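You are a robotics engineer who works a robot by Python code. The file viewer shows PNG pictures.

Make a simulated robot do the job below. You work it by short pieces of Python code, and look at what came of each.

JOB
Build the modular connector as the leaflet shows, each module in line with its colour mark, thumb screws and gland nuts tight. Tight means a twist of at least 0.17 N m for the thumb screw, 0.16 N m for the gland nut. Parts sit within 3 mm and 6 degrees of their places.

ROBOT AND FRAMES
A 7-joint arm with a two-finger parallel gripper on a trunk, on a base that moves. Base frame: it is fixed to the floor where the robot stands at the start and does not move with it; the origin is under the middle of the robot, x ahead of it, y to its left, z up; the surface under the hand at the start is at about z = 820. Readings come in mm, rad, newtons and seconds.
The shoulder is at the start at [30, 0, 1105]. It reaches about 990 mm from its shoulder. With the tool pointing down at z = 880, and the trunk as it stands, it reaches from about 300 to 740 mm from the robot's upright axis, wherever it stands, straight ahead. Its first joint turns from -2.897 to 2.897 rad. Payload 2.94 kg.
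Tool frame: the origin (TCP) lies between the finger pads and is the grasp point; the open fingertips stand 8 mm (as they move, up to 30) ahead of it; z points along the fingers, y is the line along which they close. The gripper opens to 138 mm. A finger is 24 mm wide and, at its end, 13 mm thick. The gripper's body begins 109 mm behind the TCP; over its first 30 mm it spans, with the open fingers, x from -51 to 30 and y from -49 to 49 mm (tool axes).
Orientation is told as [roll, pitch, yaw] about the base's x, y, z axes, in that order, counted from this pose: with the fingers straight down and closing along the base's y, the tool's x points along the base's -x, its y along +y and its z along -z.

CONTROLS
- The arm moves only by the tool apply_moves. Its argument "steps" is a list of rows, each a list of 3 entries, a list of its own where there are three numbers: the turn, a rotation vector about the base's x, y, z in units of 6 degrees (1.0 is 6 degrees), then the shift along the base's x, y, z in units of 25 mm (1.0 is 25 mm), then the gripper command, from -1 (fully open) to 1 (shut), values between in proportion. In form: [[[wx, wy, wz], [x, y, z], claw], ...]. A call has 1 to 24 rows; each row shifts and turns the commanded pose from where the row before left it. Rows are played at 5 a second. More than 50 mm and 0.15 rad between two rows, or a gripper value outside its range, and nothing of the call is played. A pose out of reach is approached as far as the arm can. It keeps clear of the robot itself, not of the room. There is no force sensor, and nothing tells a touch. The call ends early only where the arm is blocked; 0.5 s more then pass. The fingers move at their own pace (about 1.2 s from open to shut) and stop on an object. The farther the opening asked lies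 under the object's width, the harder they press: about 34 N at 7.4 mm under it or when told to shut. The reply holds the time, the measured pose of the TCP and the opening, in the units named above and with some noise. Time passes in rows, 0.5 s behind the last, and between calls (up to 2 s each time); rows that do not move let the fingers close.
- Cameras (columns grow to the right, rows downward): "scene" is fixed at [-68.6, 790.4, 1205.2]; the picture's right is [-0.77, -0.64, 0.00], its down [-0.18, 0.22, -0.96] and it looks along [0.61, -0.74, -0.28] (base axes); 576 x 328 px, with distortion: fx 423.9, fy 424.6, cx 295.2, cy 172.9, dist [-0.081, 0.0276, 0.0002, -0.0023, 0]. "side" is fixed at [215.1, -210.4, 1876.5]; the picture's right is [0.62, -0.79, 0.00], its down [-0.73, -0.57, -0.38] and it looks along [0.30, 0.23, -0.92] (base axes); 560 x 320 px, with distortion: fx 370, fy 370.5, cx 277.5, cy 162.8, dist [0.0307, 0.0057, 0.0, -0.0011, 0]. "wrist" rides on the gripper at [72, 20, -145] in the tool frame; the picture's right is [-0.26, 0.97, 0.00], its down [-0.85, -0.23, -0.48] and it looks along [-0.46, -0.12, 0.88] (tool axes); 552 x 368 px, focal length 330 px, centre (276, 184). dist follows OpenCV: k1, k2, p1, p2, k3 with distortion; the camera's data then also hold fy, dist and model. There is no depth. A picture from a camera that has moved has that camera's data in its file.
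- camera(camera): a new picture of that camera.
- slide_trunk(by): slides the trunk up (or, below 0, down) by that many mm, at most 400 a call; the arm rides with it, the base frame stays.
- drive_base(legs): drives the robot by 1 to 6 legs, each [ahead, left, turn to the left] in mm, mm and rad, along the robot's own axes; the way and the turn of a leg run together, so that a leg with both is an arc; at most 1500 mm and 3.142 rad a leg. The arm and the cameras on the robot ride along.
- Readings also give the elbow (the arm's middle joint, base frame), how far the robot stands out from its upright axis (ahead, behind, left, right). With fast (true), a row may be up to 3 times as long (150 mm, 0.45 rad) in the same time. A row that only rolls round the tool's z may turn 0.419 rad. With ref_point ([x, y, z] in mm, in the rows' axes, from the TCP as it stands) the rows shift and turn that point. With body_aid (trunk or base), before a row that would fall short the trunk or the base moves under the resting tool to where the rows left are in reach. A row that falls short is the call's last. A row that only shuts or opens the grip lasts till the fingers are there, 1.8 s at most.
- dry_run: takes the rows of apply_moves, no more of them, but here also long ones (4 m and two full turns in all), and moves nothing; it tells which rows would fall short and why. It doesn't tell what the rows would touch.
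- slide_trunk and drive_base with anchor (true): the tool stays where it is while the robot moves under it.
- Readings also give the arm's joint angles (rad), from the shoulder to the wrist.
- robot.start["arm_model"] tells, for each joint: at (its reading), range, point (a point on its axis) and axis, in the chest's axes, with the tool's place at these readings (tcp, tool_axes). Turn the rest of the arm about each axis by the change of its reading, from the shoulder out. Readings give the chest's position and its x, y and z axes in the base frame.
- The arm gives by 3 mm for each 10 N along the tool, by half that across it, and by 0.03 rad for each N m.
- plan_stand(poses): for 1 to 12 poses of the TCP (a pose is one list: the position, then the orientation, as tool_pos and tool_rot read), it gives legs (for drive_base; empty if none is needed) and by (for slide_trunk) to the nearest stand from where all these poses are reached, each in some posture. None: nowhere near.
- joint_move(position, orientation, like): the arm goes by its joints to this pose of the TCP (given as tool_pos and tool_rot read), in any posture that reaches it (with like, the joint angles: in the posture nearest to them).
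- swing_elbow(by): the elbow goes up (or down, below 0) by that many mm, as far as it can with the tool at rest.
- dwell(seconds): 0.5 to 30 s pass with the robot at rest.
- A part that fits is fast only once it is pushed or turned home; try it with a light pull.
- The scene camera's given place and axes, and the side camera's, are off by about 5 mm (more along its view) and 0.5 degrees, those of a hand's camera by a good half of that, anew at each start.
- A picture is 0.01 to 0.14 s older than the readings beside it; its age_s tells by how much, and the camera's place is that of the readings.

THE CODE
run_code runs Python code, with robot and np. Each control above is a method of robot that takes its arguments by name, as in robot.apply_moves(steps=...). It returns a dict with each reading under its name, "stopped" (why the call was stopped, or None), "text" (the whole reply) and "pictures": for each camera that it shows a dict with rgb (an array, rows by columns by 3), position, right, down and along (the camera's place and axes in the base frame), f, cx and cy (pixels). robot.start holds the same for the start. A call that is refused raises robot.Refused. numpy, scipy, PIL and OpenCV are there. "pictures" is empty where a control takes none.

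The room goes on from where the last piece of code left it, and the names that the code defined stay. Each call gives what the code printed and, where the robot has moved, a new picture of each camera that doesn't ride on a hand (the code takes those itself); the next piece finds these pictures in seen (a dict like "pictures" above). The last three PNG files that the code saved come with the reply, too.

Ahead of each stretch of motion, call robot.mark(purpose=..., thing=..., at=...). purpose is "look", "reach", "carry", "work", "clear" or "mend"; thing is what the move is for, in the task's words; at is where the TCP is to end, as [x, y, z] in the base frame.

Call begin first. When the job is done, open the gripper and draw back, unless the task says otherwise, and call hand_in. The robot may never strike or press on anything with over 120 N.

Request:
begin()

```text
The code runs in /workdir/runs/start0.
clock: 0.0
tool_pos: [362.9, 200.1, 1096.2]
tool_rot: [0.0, -0.001, -0.001]
width: 137.9
joint angles: [-0.709, 0.044, -0.171, 1.899, 0.009, 1.201, 0.536]
elbow: [72.1, 25.1, 1462.7]
trunk travel left (down, up): [-325.0, 129.0]
robot x, y, heading: [1.5, 0.0, -0.003]
stands out: [413.0, 283.0, 294.0, 283.0]
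chest position: [0.7, 0.6, 1104.7]
chest axes: [[1.0, 0.0, 0.0], [0.0, 1.0, 0.0], [0.0, 0.0, 1.0]]
at 0 s; pictures: scene, side
```

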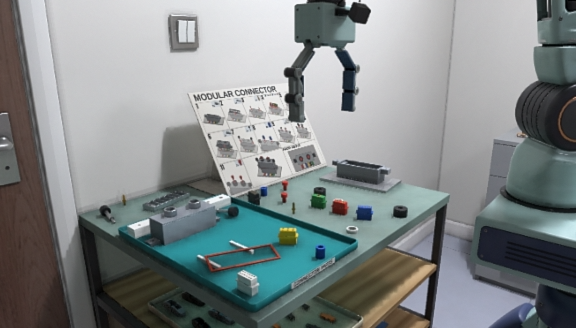

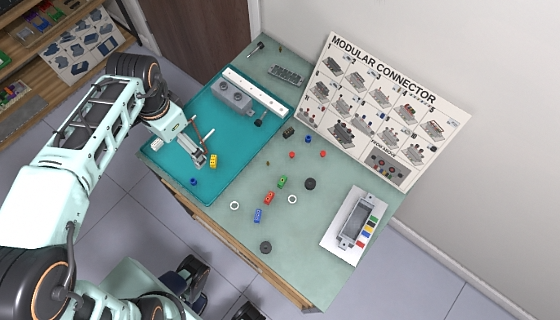

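```python
import numpy as np, cv2
from PIL import Image
print(robot.start.keys())
print(robot.start['arm_model'])
print(robot.start['text'])
def save(img,name,s=1,crop=None):
    im=Image.fromarray(np.asarray(img).astype(np.uint8))
    if crop: im=im.crop(crop)
    im=im.resize((int(im.width*s),int(im.height*s)),Image.LANCZOS); im.save(name)
P={}
for c in ['scene','side','wrist']:
    r=robot.camera(camera=c); P[c]=r['pictures'][c]
    print(c,{k:v for k,v in P[c].items() if k!='rgb'})
save(P['scene']['rgb'],'a.png',3.5,(60,70,460,328))
save(P['side']['rgb'],'b.png',4,(130,20,480,320))
save(P['wrist']['rgb'],'c.png',2)
```

```text
dict_keys(['stopped', 'text', 'clock', 'tool_pos', 'tool_rot', 'width', 'joint angles', 'elbow', 'trunk travel left (down, up)', 'robot x, y, heading', 'stands out', 'chest position', 'chest axes', 'pictures', 'arm_model'])
{'at': [-0.70948, 0.04328, -0.17017, 1.89822, 0.00803, 1.20079, 0.53651], 'range': [[-2.86234, 2.86234], [-1.46608, 2.05949], [-2.56563, 2.56563], [0.03491, 2.56563], [-2.86234, 2.86234], [-2.00713, 2.00713], [-3.00197, 3.00197]], 'point': [[30.0, 0.0, -140.0], [30.0, 0.0, 0.0], [33.6, 3.1, 107.9], [71.2, 27.7, 358.2], [171.4, 87.6, 349.6], [362.1, 201.0, 263.5], [362.1, 201.0, 193.5]], 'axis': [[0.0, 0.0, -1.0], [-0.6514, 0.7587, 0.0], [0.0329, 0.0282, 0.9991], [-0.5135, 0.858, -0.0073], [0.8013, 0.4765, -0.3617], [-0.5111, 0.8595, 0.0001], [-0.0001, 0.0001, -1.0]], 'slides': [False, False, False, False, False, False, False], 'tcp': [362.1, 201.1, -8.5], 'tool_axes': [[-1.0, 0.0, 0.0001], [0.0, 1.0, 0.0001], [-0.0001, 0.0001, -1.0]]}
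clock: 0.0
tool_pos: [362.9, 200.1, 1096.2]
tool_rot: [0.0, -0.001, -0.001]
width: 137.9
joint angles: [-0.709, 0.044, -0.171, 1.899, 0.009, 1.201, 0.536]
elbow: [72.1, 25.1, 1462.7]
trunk travel left (down, up): [-325.0, 129.0]
robot x, y, heading: [1.5, 0.0, -0.003]
stands out: [413.0, 283.0, 294.0, 283.0]
chest position: [0.7, 0.6, 1104.7]
chest axes: [[1.0, 0.0, 0.0], [0.0, 1.0, 0.0], [0.0, 0.0, 1.0]]
scene {'position': array([ -68.6,  790.4, 1205.2]), 'right': array([-0.769 , -0.6393,  0.    ]), 'down': array([-0.1818,  0.2186, -0.9587]), 'along': array([ 0.6129, -0.7372, -0.2843]), 'f': 423.9, 'cx': 295.2, 'cy': 172.9, 'fy': 424.6, 'dist': array([-0.081 ,  0.0276,  0.0002, -0.0023,  0.    ]), 'model': 'radial', 'age_s': 0.091}
side {'position': array([ 215.1, -210.4, 1876.5]), 'right': array([ 0.6177, -0.7864,  0.    ]), 'down': array([-0.7274, -0.5713, -0.3801]), 'along': array([ 0.2989,  0.2348, -0.9249]), 'f': 370.0, 'cx': 277.5, 'cy': 162.8, 'fy': 370.5, 'dist': array([ 0.0307,  0.0057,  0.    , -0.0011,  0.    ]), 'model': 'radial', 'age_s': 0.092}
wrist {'position': array([ 289.7,  221.4, 1240.2]), 'right': array([2.631e-01, 9.648e-01, 4.000e-04]), 'down': array([ 0.8484, -0.2316,  0.4759]), 'along': array([ 0.4592, -0.1249, -0.8795]), 'f': 329.6, 'cx': 276.0, 'cy': 184.0, 'age_s': 0.039}
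at 0 s; pictures: a.png, b.png, c.png
```

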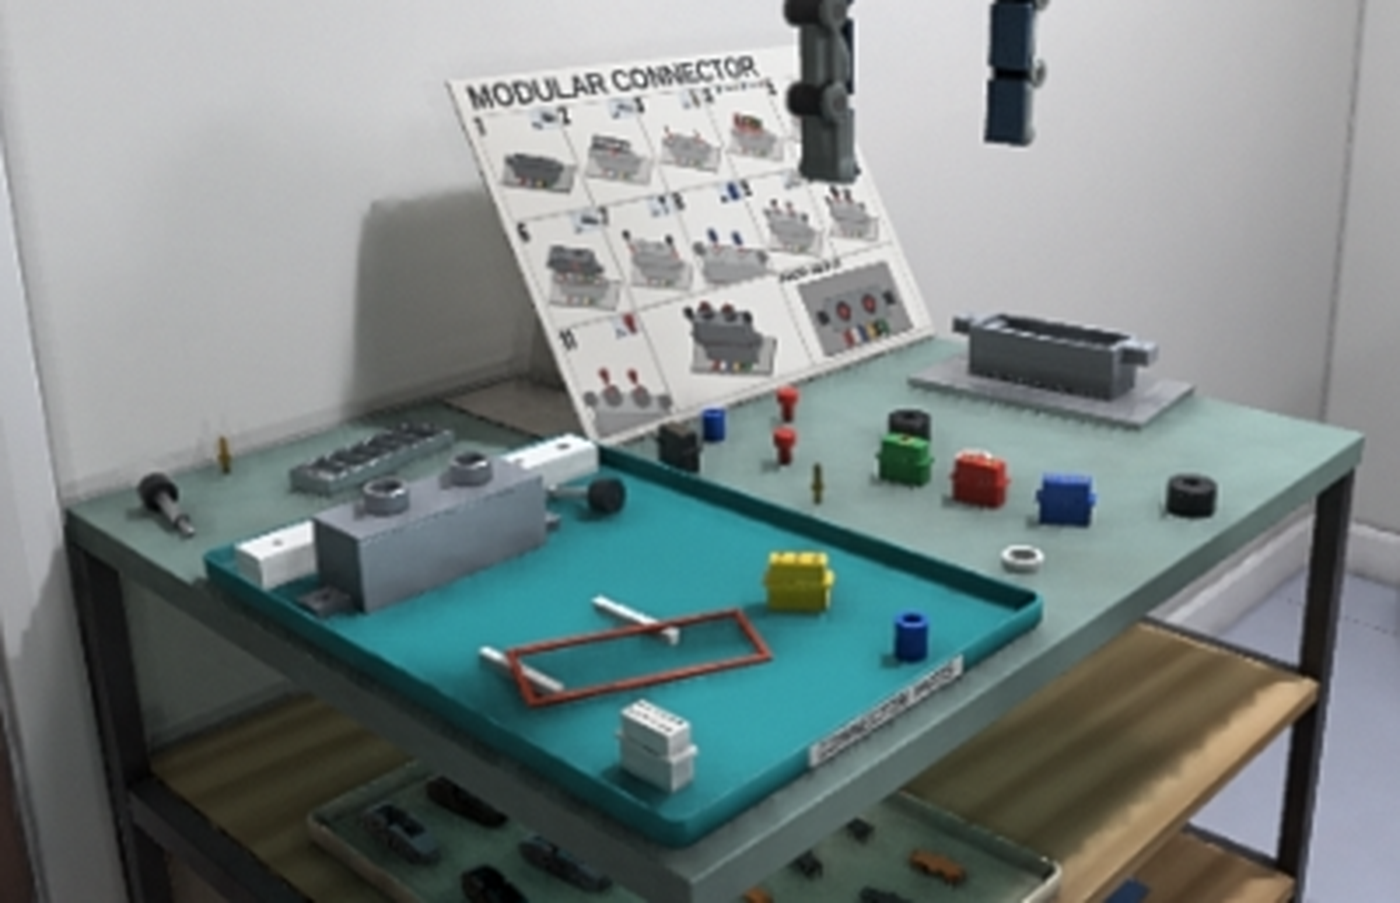

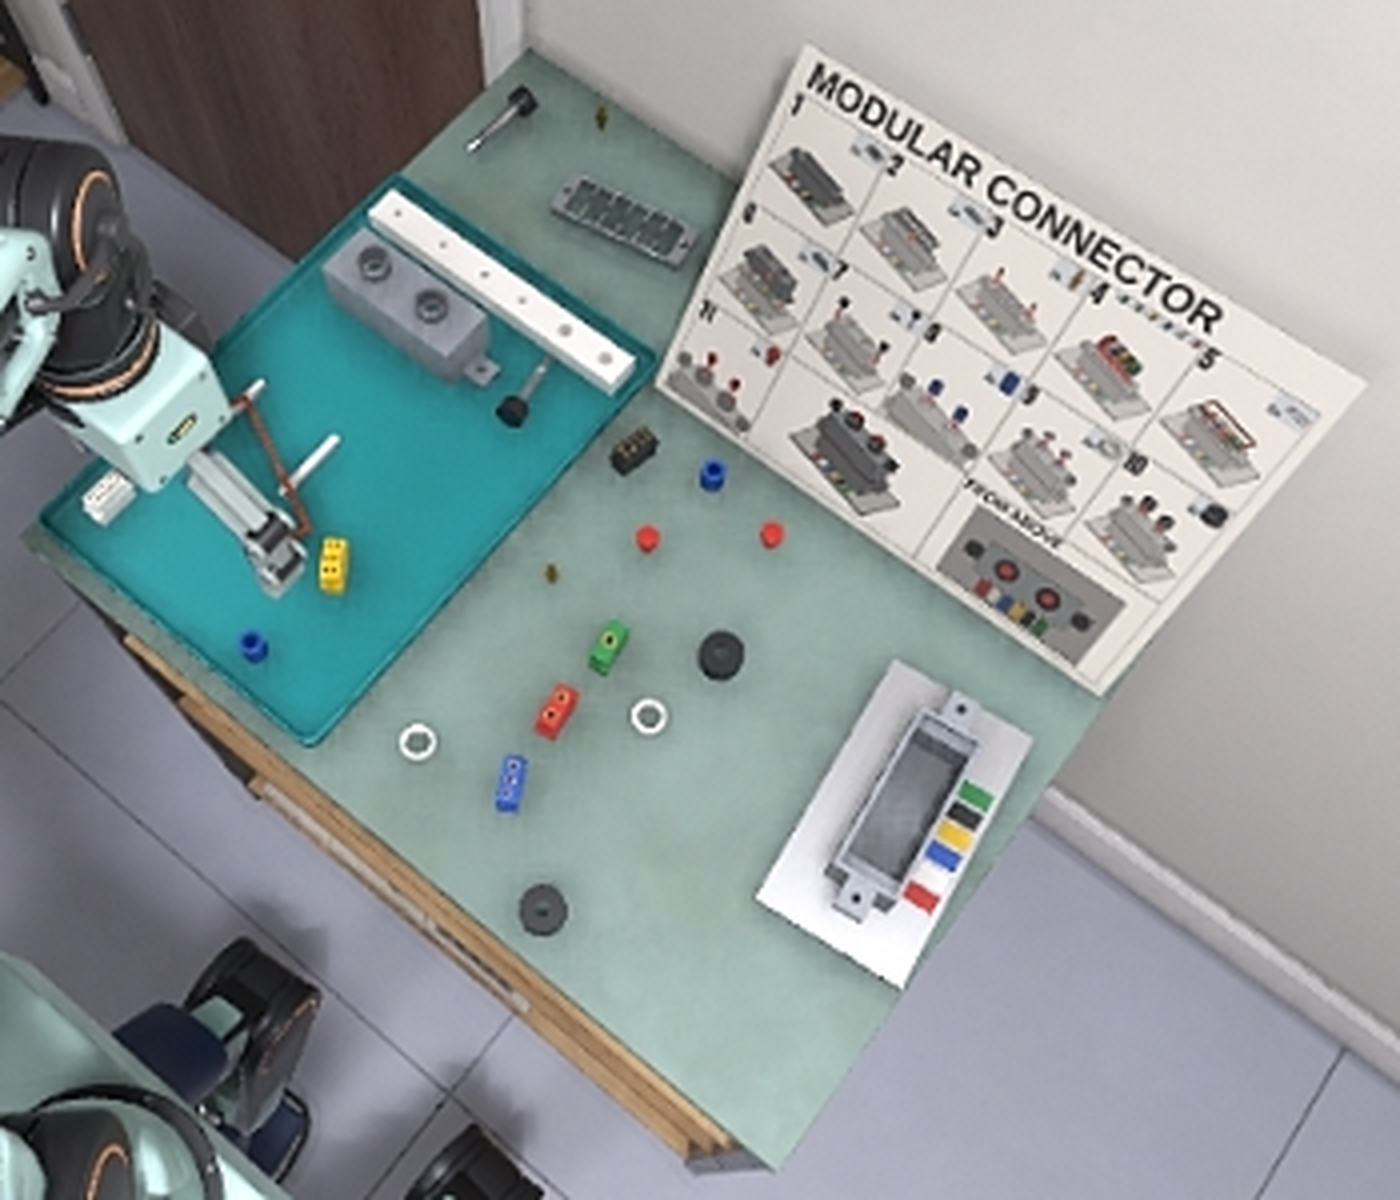

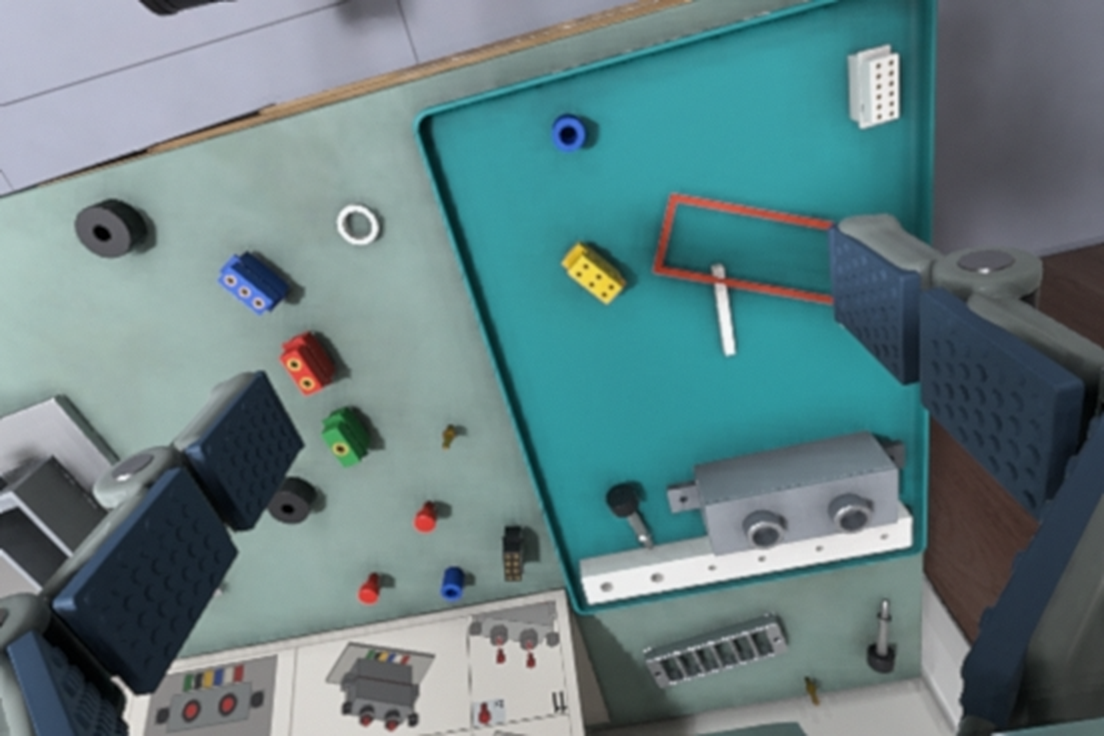

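```python
from scipy.spatial.transform import Rotation as Rot
def snap(c,n=1):
    acc=[];ps=[]
    for i in range(n):
        r=robot.camera(camera=c); p=r['pictures'][c]; acc.append(p['rgb'].astype(float)); ps.append(p)
    p=dict(p); p['rgb']=np.clip(np.mean(acc,0),0,255)
    for k in ['position','right','down','along']: p[k]=np.mean([q[k] for q in ps],0)
    p['tool_pos']=np.array(r.get('tool_pos',[0,0,0])); p['tool_rot']=np.array(r.get('tool_rot',[0,0,0]))
    return p
def Kd(p):
    K=np.array([[p['f'],0,p['cx']],[0,p.get('fy',p['f']),p['cy']],[0,0,1.]]); d=np.array(p.get('dist',np.zeros(5)),float); return K,d
def Rc(p): return np.array([p['right'],p['down'],p['along']],float)
def ray(p,uv):
    K,d=Kd(p); n=cv2.undistortPoints(np.array([[uv]],float),K,d)[0,0]
    v=Rc(p).T@np.array([n[0],n[1],1]); return v/np.linalg.norm(v)
def onz(p,uv,z):
    v=ray(p,uv); o=np.array(p['position']); return o+v*(z-o[2])/v[2]
def proj(p,X):
    K,d=Kd(p); X=np.atleast_2d(np.array(X,float)); C=(X-p['position'])@Rc(p).T
    return cv2.projectPoints(C,np.zeros(3),np.zeros(3),K,d)[0][:,0]
def tri(obs):
    A=np.zeros((3,3));b=np.zeros(3)
    for p,uv in obs:
        v=ray(p,uv);M=np.eye(3)-np.outer(v,v);A+=M;b+=M@p['position']
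    X=np.linalg.solve(A,b)
    return X,[np.round(proj(p,X)[0]-uv,1) for p,uv in obs]
S0=snap('scene',12);D0=snap('side',12);W0=snap('wrist',12)
r=robot.camera(camera='wrist');print(r.keys(),r['text'])
def rect(p,quad,w,h):
    M=cv2.getPerspectiveTransform(np.float32(quad),np.float32([[0,0],[w,0],[w,h],[0,h]]))
    return np.clip(cv2.warpPerspective(p['rgb'].astype(np.float32),M,(w,h),flags=cv2.INTER_CUBIC),0,255)
q=np.array([[806,42],[1367,382],[1100,697],[655,385]])/4+[130,20]-0.5
save(rect(D0,q,1500,1050),'a.png')
q2=np.array([[445,80],[830,42],[935,335],[597,445]])/3.5+[60,70]-.5
save(rect(S0,q2,1500,1050),'b.png')
for i,j in zip(q,q2): print(tri([(D0,i),(S0,j)]))
```

```text
dict_keys(['stopped', 'text', 'taken', 'pictures']) taken
(array([ 859.98405024,  114.23166566, 1092.81611825]), [array([-0.1, -0.8]), array([0.6, 0.4])])
(array([ 840.03771021, -302.34209663, 1100.68062298]), [array([-0.2,  2.5]), array([-1.5, -0.9])])
(array([ 704.16333115, -299.54807403,  836.28735025]), [array([-0.,  0.]), array([-0., -0.])])
(array([709.22696862, 113.7248669 , 840.11310673]), [array([ 0. , -0.2]), array([0.2, 0.1])])
at 0 s; pictures: a.png, b.png
```

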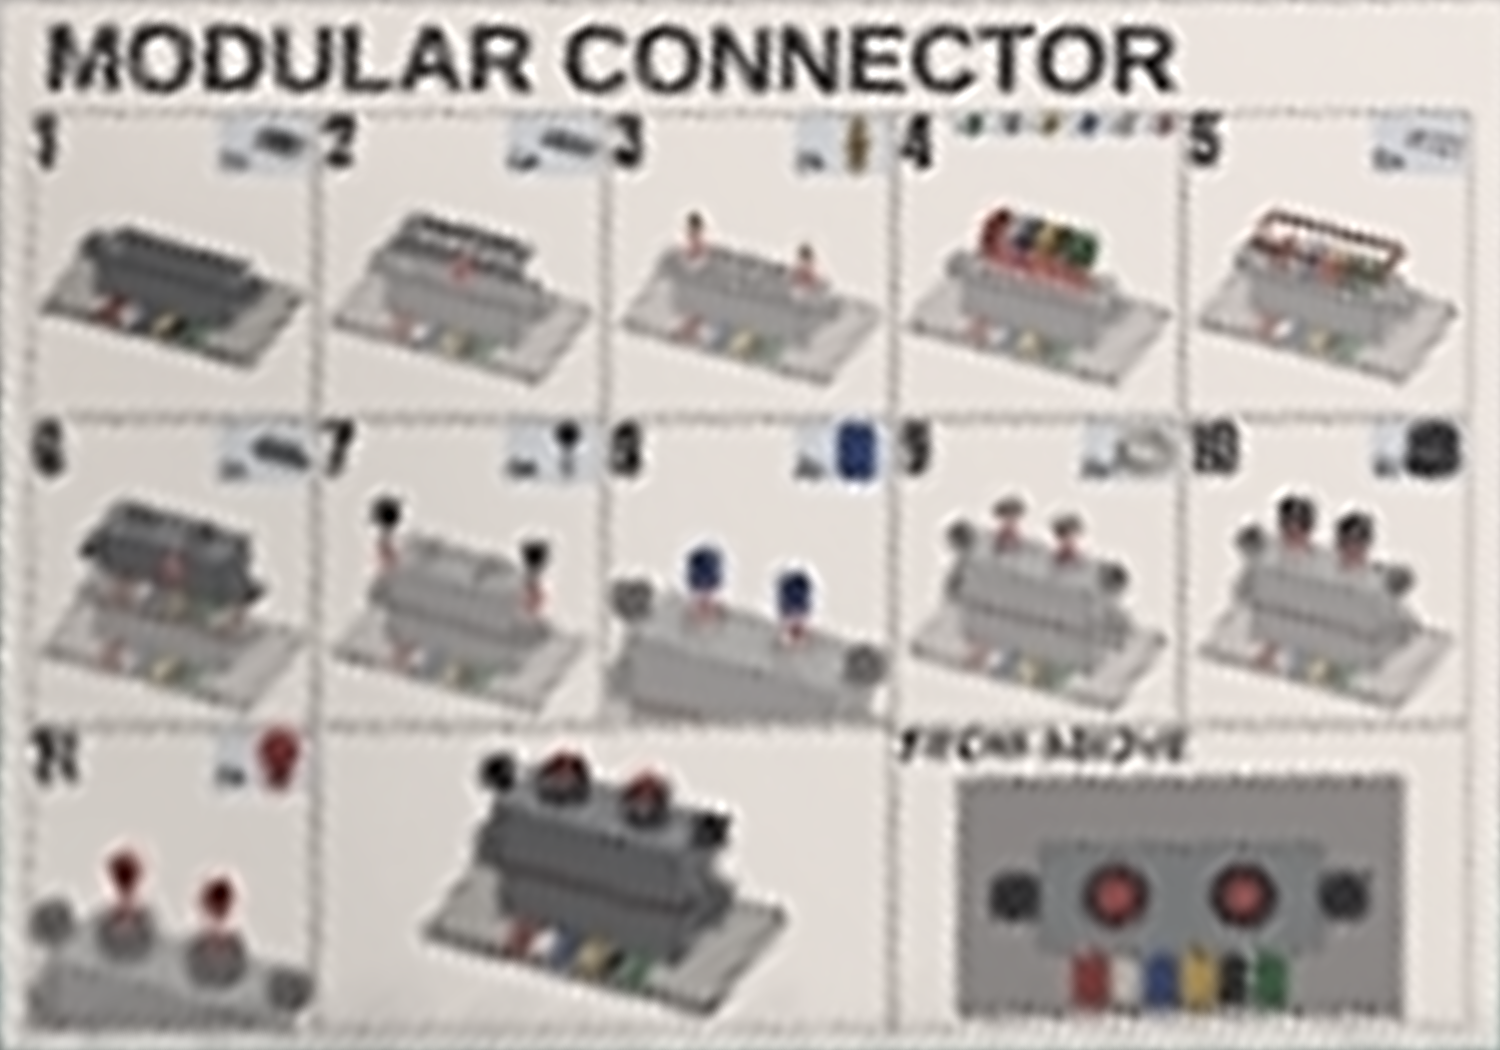

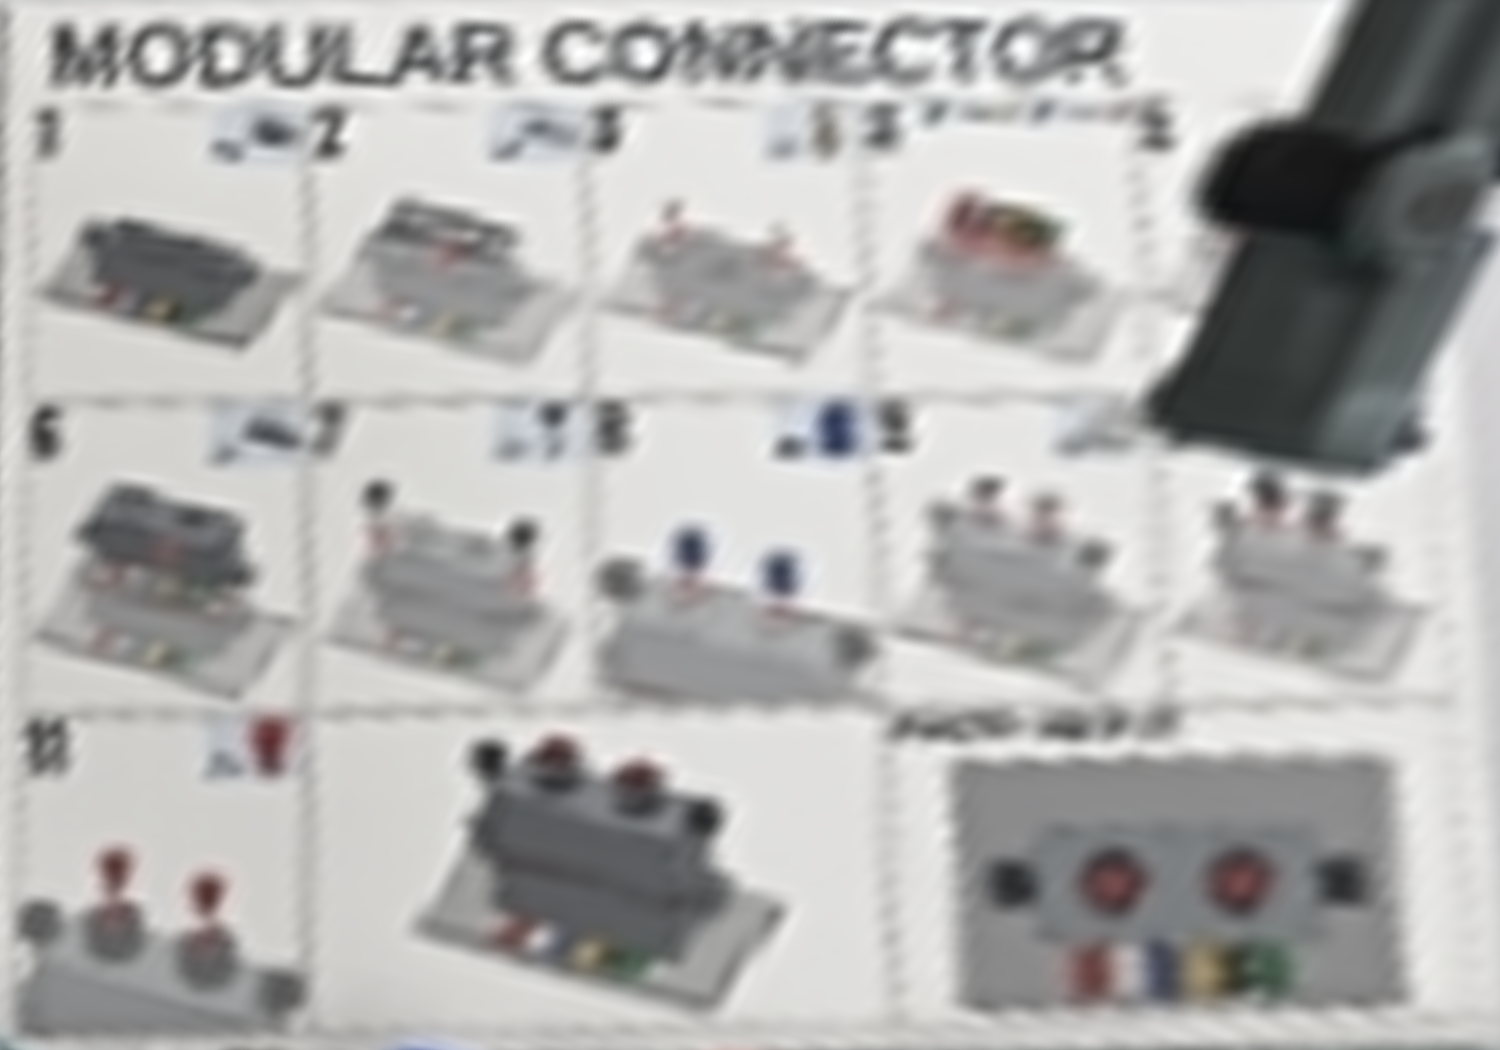

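```python
def grid(p,crop,s,name,step=10):
    x0,y0,x1,y1=crop
    im=cv2.resize(np.asarray(p['rgb'],np.float32)[y0:y1,x0:x1],None,fx=s,fy=s,interpolation=cv2.INTER_CUBIC)
    im=np.clip(im,0,255).astype(np.uint8).copy()
    for x in range((x0//step+1)*step,x1,step):
        X=int((x-x0+.5)*s); cv2.line(im,(X,0),(X,8),(255,255,0),1); cv2.putText(im,str(x),(X-12,20),0,.4,(255,255,0),1)
    for y in range((y0//step+1)*step,y1,step):
        Y=int((y-y0+.5)*s); cv2.line(im,(0,Y),(8,Y),(255,255,0),1); cv2.putText(im,str(y),(10,Y+4),0,.4,(255,255,0),1)
    Image.fromarray(im).save(name)
def sc(x,y): return np.array([x/3.5+60-.5,y/3.5+70-.5])
def sd(x,y): return np.array([x/4+130-.5,y/4+20-.5])
def wr(x,y): return np.array([x/2-.5,y/2-.5])
pts={
'washer1':[(S0,sc(1022,555)),(D0,sd(418,742)),(W0,wr(358,225))],
'nut1 top':[(S0,sc(1191,483)),(D0,sd(543,910)),(W0,wr(102,232))],
'nut2 top':[(S0,sc(909,417)),(D0,sd(722,654)),(W0,wr(288,503))],
'seal1 top':[(S0,sc(911,621)),(D0,sd(252,644)),(W0,wr(568,133))],
'seal2 top':[(S0,sc(713,411)),(D0,sd(713,471)),(W0,wr(451,591))],
'plug1 top':[(S0,sc(785,432)),(D0,sd(648,537)),(W0,wr(425,522))],
'plug2 top':[(S0,sc(787,392)),(D0,sd(772,534)),(W0,wr(368,594))],
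'green top':[(S0,sc(905,437)),(D0,sd(610,640)),(W0,wr(340,449))],
'red top':[(S0,sc(980,457)),(D0,sd(558,706)),(W0,wr(300,374))],
'blue top':[(S0,sc(1066,479)),(D0,sd(512,779)),(W0,wr(244,292))],
'yellow top':[(S0,sc(798,558)),(D0,sd(334,560)),(W0,wr(595,279))],
'white top':[(S0,sc(655,712)),(D0,sd(105,492)),(W0,wr(884,88))],
'black top':[(S0,sc(679,428)),(D0,sd(636,442)),(W0,wr(513,567))],
'gland1':[(S0,sc(386,487)),(D0,sd(374,260)),(W0,wr(853,516))],
'gland2':[(S0,sc(470,459)),(D0,sd(431,303)),(W0,wr(765,532))],
'screw1 head':[(S0,sc(607,495)),(D0,sd(513,411)),(W0,wr(623,498))],
'screw2 head':[(S0,sc(158,491)),(D0,sd(522,101)),(W0,wr(881,658))],
'screw2 tip':[(S0,sc(189,531)),(D0,sd(470,149)),(W0,wr(886,602))],
'pin1 top':[(S0,sc(817,463)),(D0,sd(552,565)),(W0,wr(446,447))],
'pin2 top':[(S0,sc(223,437)),(D0,sd(601,105)),(W0,wr(816,703))],
'frame':[(S0,sc(373,452)),(D0,sd(624,220)),(W0,wr(716,652))],
'ear near':[(S0,sc(1140,346)),(D0,sd(856,898))],
'ear far':[(S0,sc(962,318)),(D0,sd(961,709))],
'plate c1':[(S0,sc(1143,420)),(D0,sd(756,897))],
'plate c2':[(S0,sc(1195,383)),(D0,sd(902,988))],
'plate c3':[(S0,sc(910,376)),(D0,sd(894,660))],
'table c':[(S0,sc(1363,436)),(D0,sd(776,1171))],
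'table c2':[(S0,sc(67,510)),(D0,sd(530,48))],
'gasket c1':[(S0,sc(740,612)),(D0,sd(308,531)),(W0,wr(657,270))],
}
for k,o in pts.items():
    X,e=tri(o);print(k,X.round(1),e)
def ortho(p,x0,x1,y0,y1,z,s):
    # image: up=+x, left=+y
    xs=x1-(np.arange(int((x1-x0)*s))+.5)/s; ys=y1-(np.arange(int((y1-y0)*s))+.5)/s
    Y,X=np.meshgrid(ys,xs); G=np.stack([X,Y,np.full_like(X,z)],-1).reshape(-1,3)
    uv=proj(p,G).reshape(X.shape+(2,)).astype(np.float32)
    return np.clip(cv2.remap(np.asarray(p['rgb'],np.float32),uv[...,0],uv[...,1],cv2.INTER_CUBIC),0,255).astype(np.uint8)
def orthog(p,x0,x1,y0,y1,z,s,name,step=50,lines=True):
    im=ortho(p,x0,x1,y0,y1,z,s).copy(); ov=im.copy()
    for x in np.arange(np.ceil(x0/step)*step,x1,step):
        r=int((x1-x)*s); cv2.line(ov,(0,r),(im.shape[1] if lines else 8,r),(255,255,0),1); cv2.putText(im,'%g'%x,(2,r-2),0,.45,(255,255,0),1); cv2.putText(ov,'%g'%x,(2,r-2),0,.45,(255,255,0),1)
    for y in np.arange(np.ceil(y0/step)*step,y1,step):
        c=int((y1-y)*s); cv2.line(ov,(c,0),(c,im.shape[0] if lines else 8),(255,255,0),1); cv2.putText(im,'%g'%y,(c+2,14),0,.45,(255,255,0),1); cv2.putText(ov,'%g'%y,(c+2,14),0,.45,(255,255,0),1)
    im=cv2.addWeighted(im,.7,ov,.3,0)
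    if name: Image.fromarray(im).save(name)
    return im
orthog(D0,280,880,-400,450,822,1.8,'a.png');orthog(W0,280,880,-400,450,822,1.8,'b.png')
```

```text
washer1 [370.5  72.5 834.7] [array([0.4, 0.3]), array([-0. , -0.4]), array([-0.5,  0.1])]
nut1 top [331.5 -75.9 846.6] [array([0.5, 0.4]), array([-0.1, -0.4]), array([-0.5,  0.6])]
nut2 top [556.6 -62.4 846.8] [array([0.5, 0.8]), array([-0.4, -0.3]), array([-0.7,  1.6])]
seal1 top [349.9 213.2 850.5] [array([0.8, 0.5]), array([-0.1, -0.7]), array([-0.6,  0.4])]
seal2 top [671.4  30.1 851.7] [array([0.4, 0.5]), array([-0.2, -0.4]), array([-0.3,  0.7])]
plug1 top [595.4  35.6 853.4] [array([0.2, 0.6]), array([-0.3, -0.3]), array([-0.7,  0.9])]
plug2 top [655.7 -36.5 853.1] [array([0.4, 0.6]), array([-0.2, -0.4]), array([-0.6,  0.9])]
green top [510.6   5.7 860.9] [array([0.2, 0.4]), array([-0.2, -0.3]), array([-0.6,  0.6])]
red top [448.4   4.5 860.3] [array([0.3, 0.5]), array([-0.2, -0.4]), array([-0.8,  0.6])]
blue top [386.8  -3.8 858. ] [array([0.2, 0.1]), array([-0.1, -0.1]), array([-0.2,  0.3])]
yellow top [434.6 207.2 860.4] [array([0.5, 0.6]), array([-0.3, -0.7]), array([-1.1,  0.3])]
white top [369.9 380.1 862.2] [array([1.3, 0.7]), array([-0.3, -1. ]), array([-1.4,  0.3])]
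black top [650.4  89.3 859.6] [array([-0.3,  0.1]), array([-0.2, -0.1]), array([-0.9,  0.1])]
gland1 [636.3 339.  892.4] [array([0.2, 0.4]), array([-0.2, -0.2]), array([-0.3,  0.6])]
gland2 [634.7 279.2 892.5] [array([0.6, 0.6]), array([-0.3, -0.5]), array([-0.4,  0.7])]
screw1 head [618.3 186.5 845.7] [array([0.1, 0.4]), array([-0.2, -0.2]), array([-0.5,  0.6])]
screw2 head [858.9 371.9 843.6] [array([0.2, 0.1]), array([ 0.1, -0.1]), array([0.3, 0. ])]
screw2 tip [798.8 381.7 833.9] [array([0.6, 0.3]), array([-0. , -0.6]), array([-0. , -0.2])]
pin1 top [531.2  76.7 857.3] [array([0.2, 0.4]), array([-0.2, -0.1]), array([-0.5,  0.7])]
pin2 top [887.3 307.5 857.9] [array([0.1, 0.2]), array([0. , 0.2]), array([0.5, 0.6])]
frame [818.3 229.8 840.2] [array([0.5, 0.6]), array([-0.1, -0.3]), array([0.1, 0.8])]
ear near [ 461.5 -240.1  882.9] [array([0., 0.]), array([ 0., -0.])]
ear far [ 618.4 -222.8  881.6] [array([1. , 0.4]), array([ 0.1, -1.1])]
plate c1 [ 428.6 -186.9  842.1] [array([-0.3, -0.1]), array([-0.1,  0.3])]
plate c2 [ 440.4 -299.7  842.1] [array([-0.2, -0. ]), array([-0.1,  0.2])]
plate c3 [ 633.1 -165.4  841.8] [array([0.1, 0. ]), array([ 0. , -0.1])]
table c [ 296.1 -299.9  827.8] [array([-0.1, -0. ]), array([-0.1,  0.1])]
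table c2 [917.5 411.3 827.4] [array([-0.3, -0.2]), array([0. , 0.2])]
gasket c1 [445.  246.5 839.6] [array([-0.1, -0. ]), array([ 0.1, -0.6]), array([-1.1, -1.2])]
at 0 s; pictures: a.png, b.png
```

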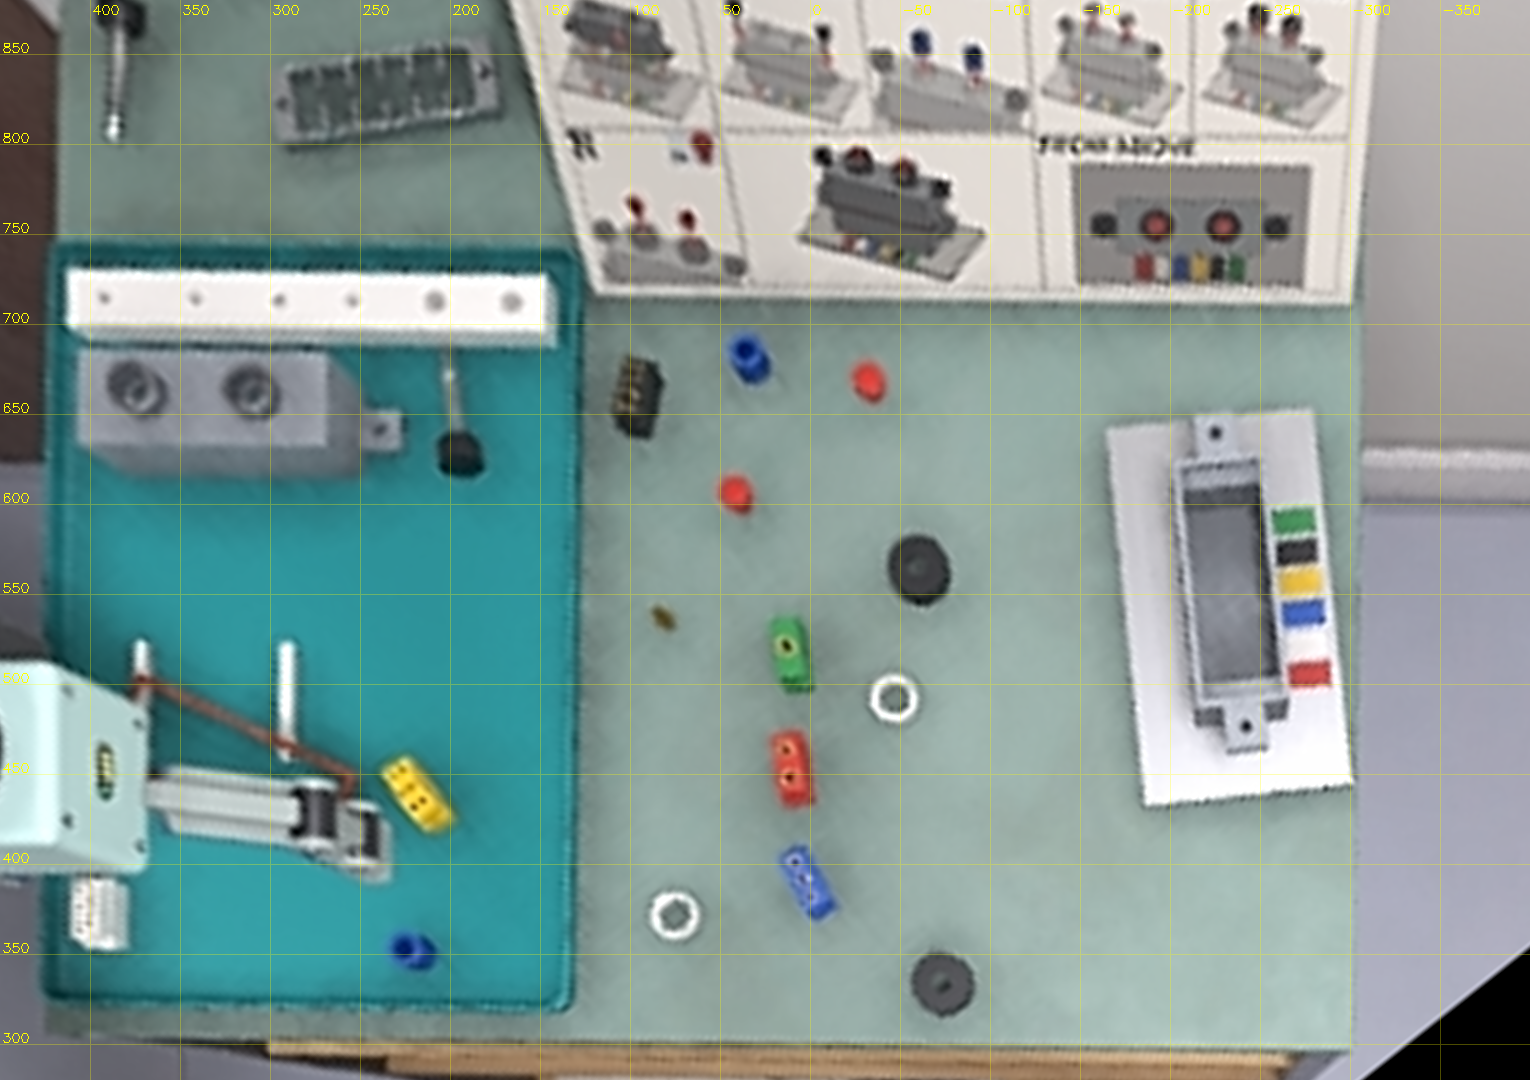

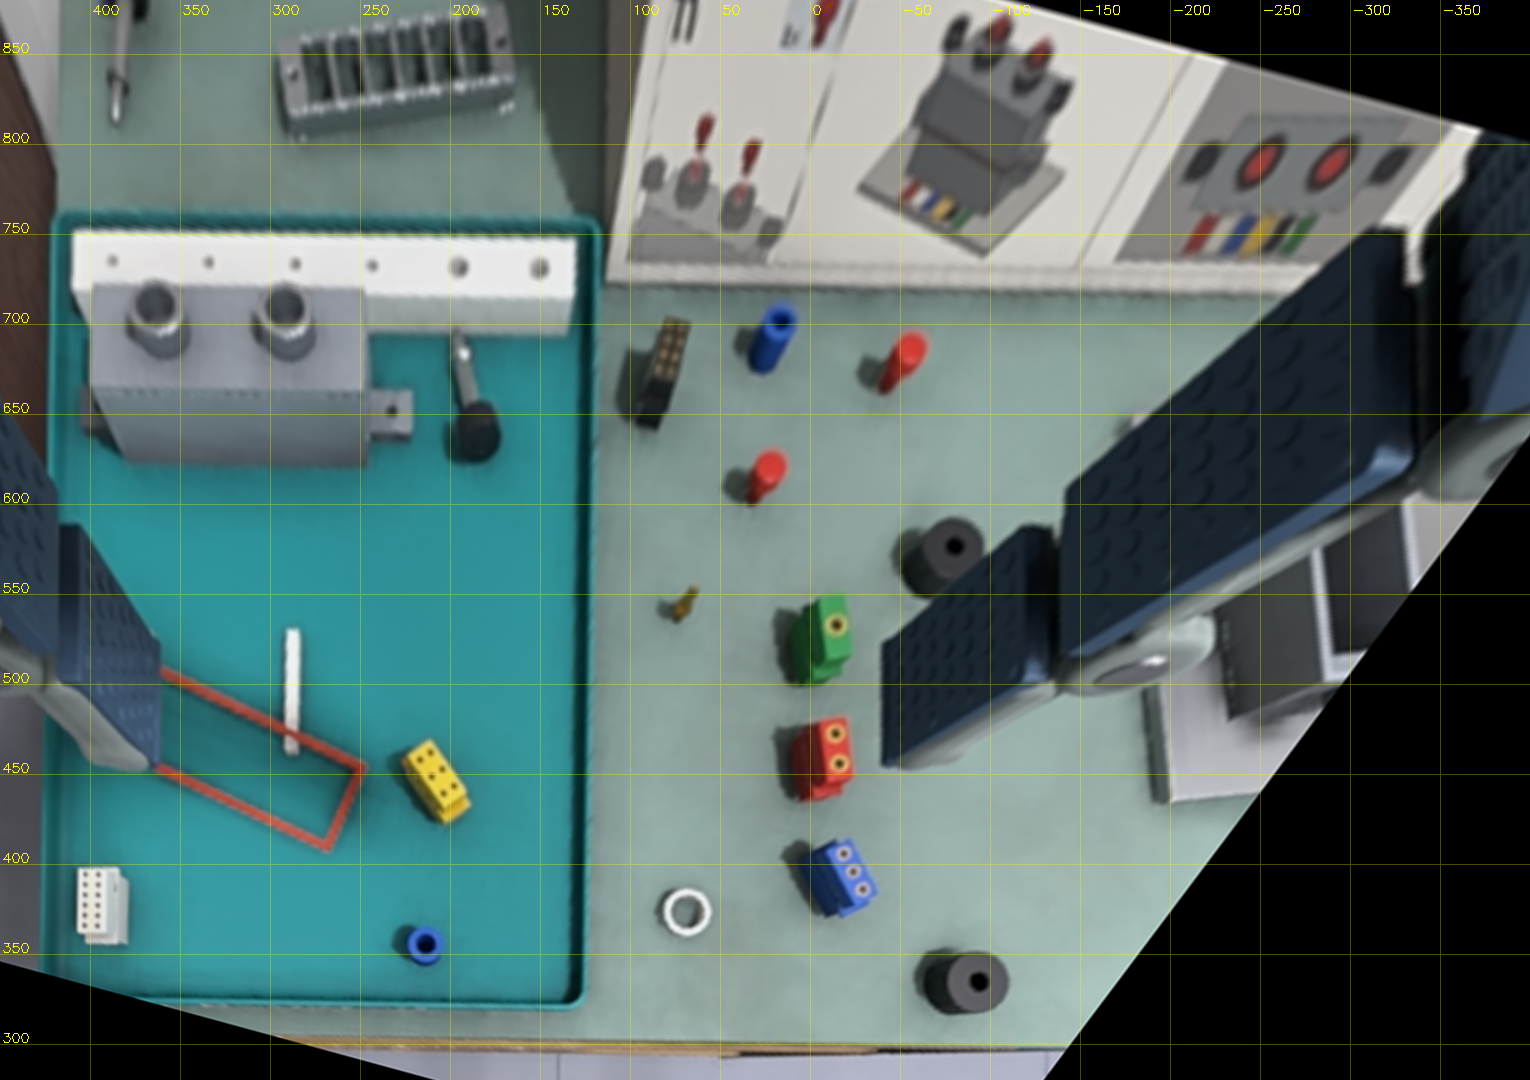

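```python
def cat(ims,name,ax=1):
    ims=[np.asarray(i).astype(np.uint8) for i in ims]
    if ax==1:
        h=max(i.shape[0] for i in ims); ims=[np.pad(i,((0,h-i.shape[0]),(0,4),(0,0))) for i in ims]
    else:
        w=max(i.shape[1] for i in ims); ims=[np.pad(i,((0,4),(0,w-i.shape[1]),(0,0))) for i in ims]
    o=np.concatenate(ims,ax)
    if name: Image.fromarray(o).save(name)
    return o
def zoom(p,crop,s,step=10,gam=1):
    x0,y0,x1,y1=[int(v) for v in crop]
    x0=max(x0,0);y0=max(y0,0)
    im=cv2.resize(np.asarray(p['rgb'],np.float32)[y0:y1,x0:x1],None,fx=s,fy=s,interpolation=cv2.INTER_CUBIC)
    im=(255*(np.clip(im,0,255)/255)**gam).astype(np.uint8).copy()
    if step:
      for x in range((x0//step+1)*step,x1,step):
        X=int((x-x0+.5)*s); cv2.line(im,(X,0),(X,8),(255,255,0),1); cv2.putText(im,str(x),(X-12,20),0,.4,(255,255,0),1)
      for y in range((y0//step+1)*step,y1,step):
        Y=int((y-y0+.5)*s); cv2.line(im,(0,Y),(8,Y),(255,255,0),1); cv2.putText(im,str(y),(10,Y+4),0,.4,(255,255,0),1)
    return im
cat([cat([zoom(S0,(315,150,410,200),8),zoom(S0,(95,180,200,230),8)],None),cat([zoom(D0,(310,180,395,272),8),zoom(W0,(310,290,460,368),6)],None)],'a.png',0)
cat([zoom(S0,(0,0,576,328),2.5,50)],'b.png')
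cat([zoom(D0,(0,0,560,320),2.5,50)],'c.png')
for poses in ([[818,230,850,0,0,0]],[[818,230,850,0,0,1.7]],[[887,307,860,0,0,0]],[[818,230,850,0,0,1.7],[540,-232,900,0,0,0.1]]):
    print(robot.plan_stand(poses=poses))
```

```text
{'stopped': None, 'text': 'legs: [[600.0, 750.0, 0.0]]\nby: 0.0', 'legs': [[600.0, 750.0, 0.0]], 'by': 0.0, 'pictures': {}}
{'stopped': None, 'text': 'legs: [[600.0, 750.0, 0.0]]\nby: 0.0', 'legs': [[600.0, 750.0, 0.0]], 'by': 0.0, 'pictures': {}}
{'stopped': None, 'text': 'legs: [[525.0, 750.0, 0.0]]\nby: 0.0', 'legs': [[525.0, 750.0, 0.0]], 'by': 0.0, 'pictures': {}}
{'stopped': None, 'text': 'legs: None\nby: None', 'legs': None, 'by': None, 'pictures': {}}
at 0 s; pictures: scene, side, a.png, b.png, c.png
```

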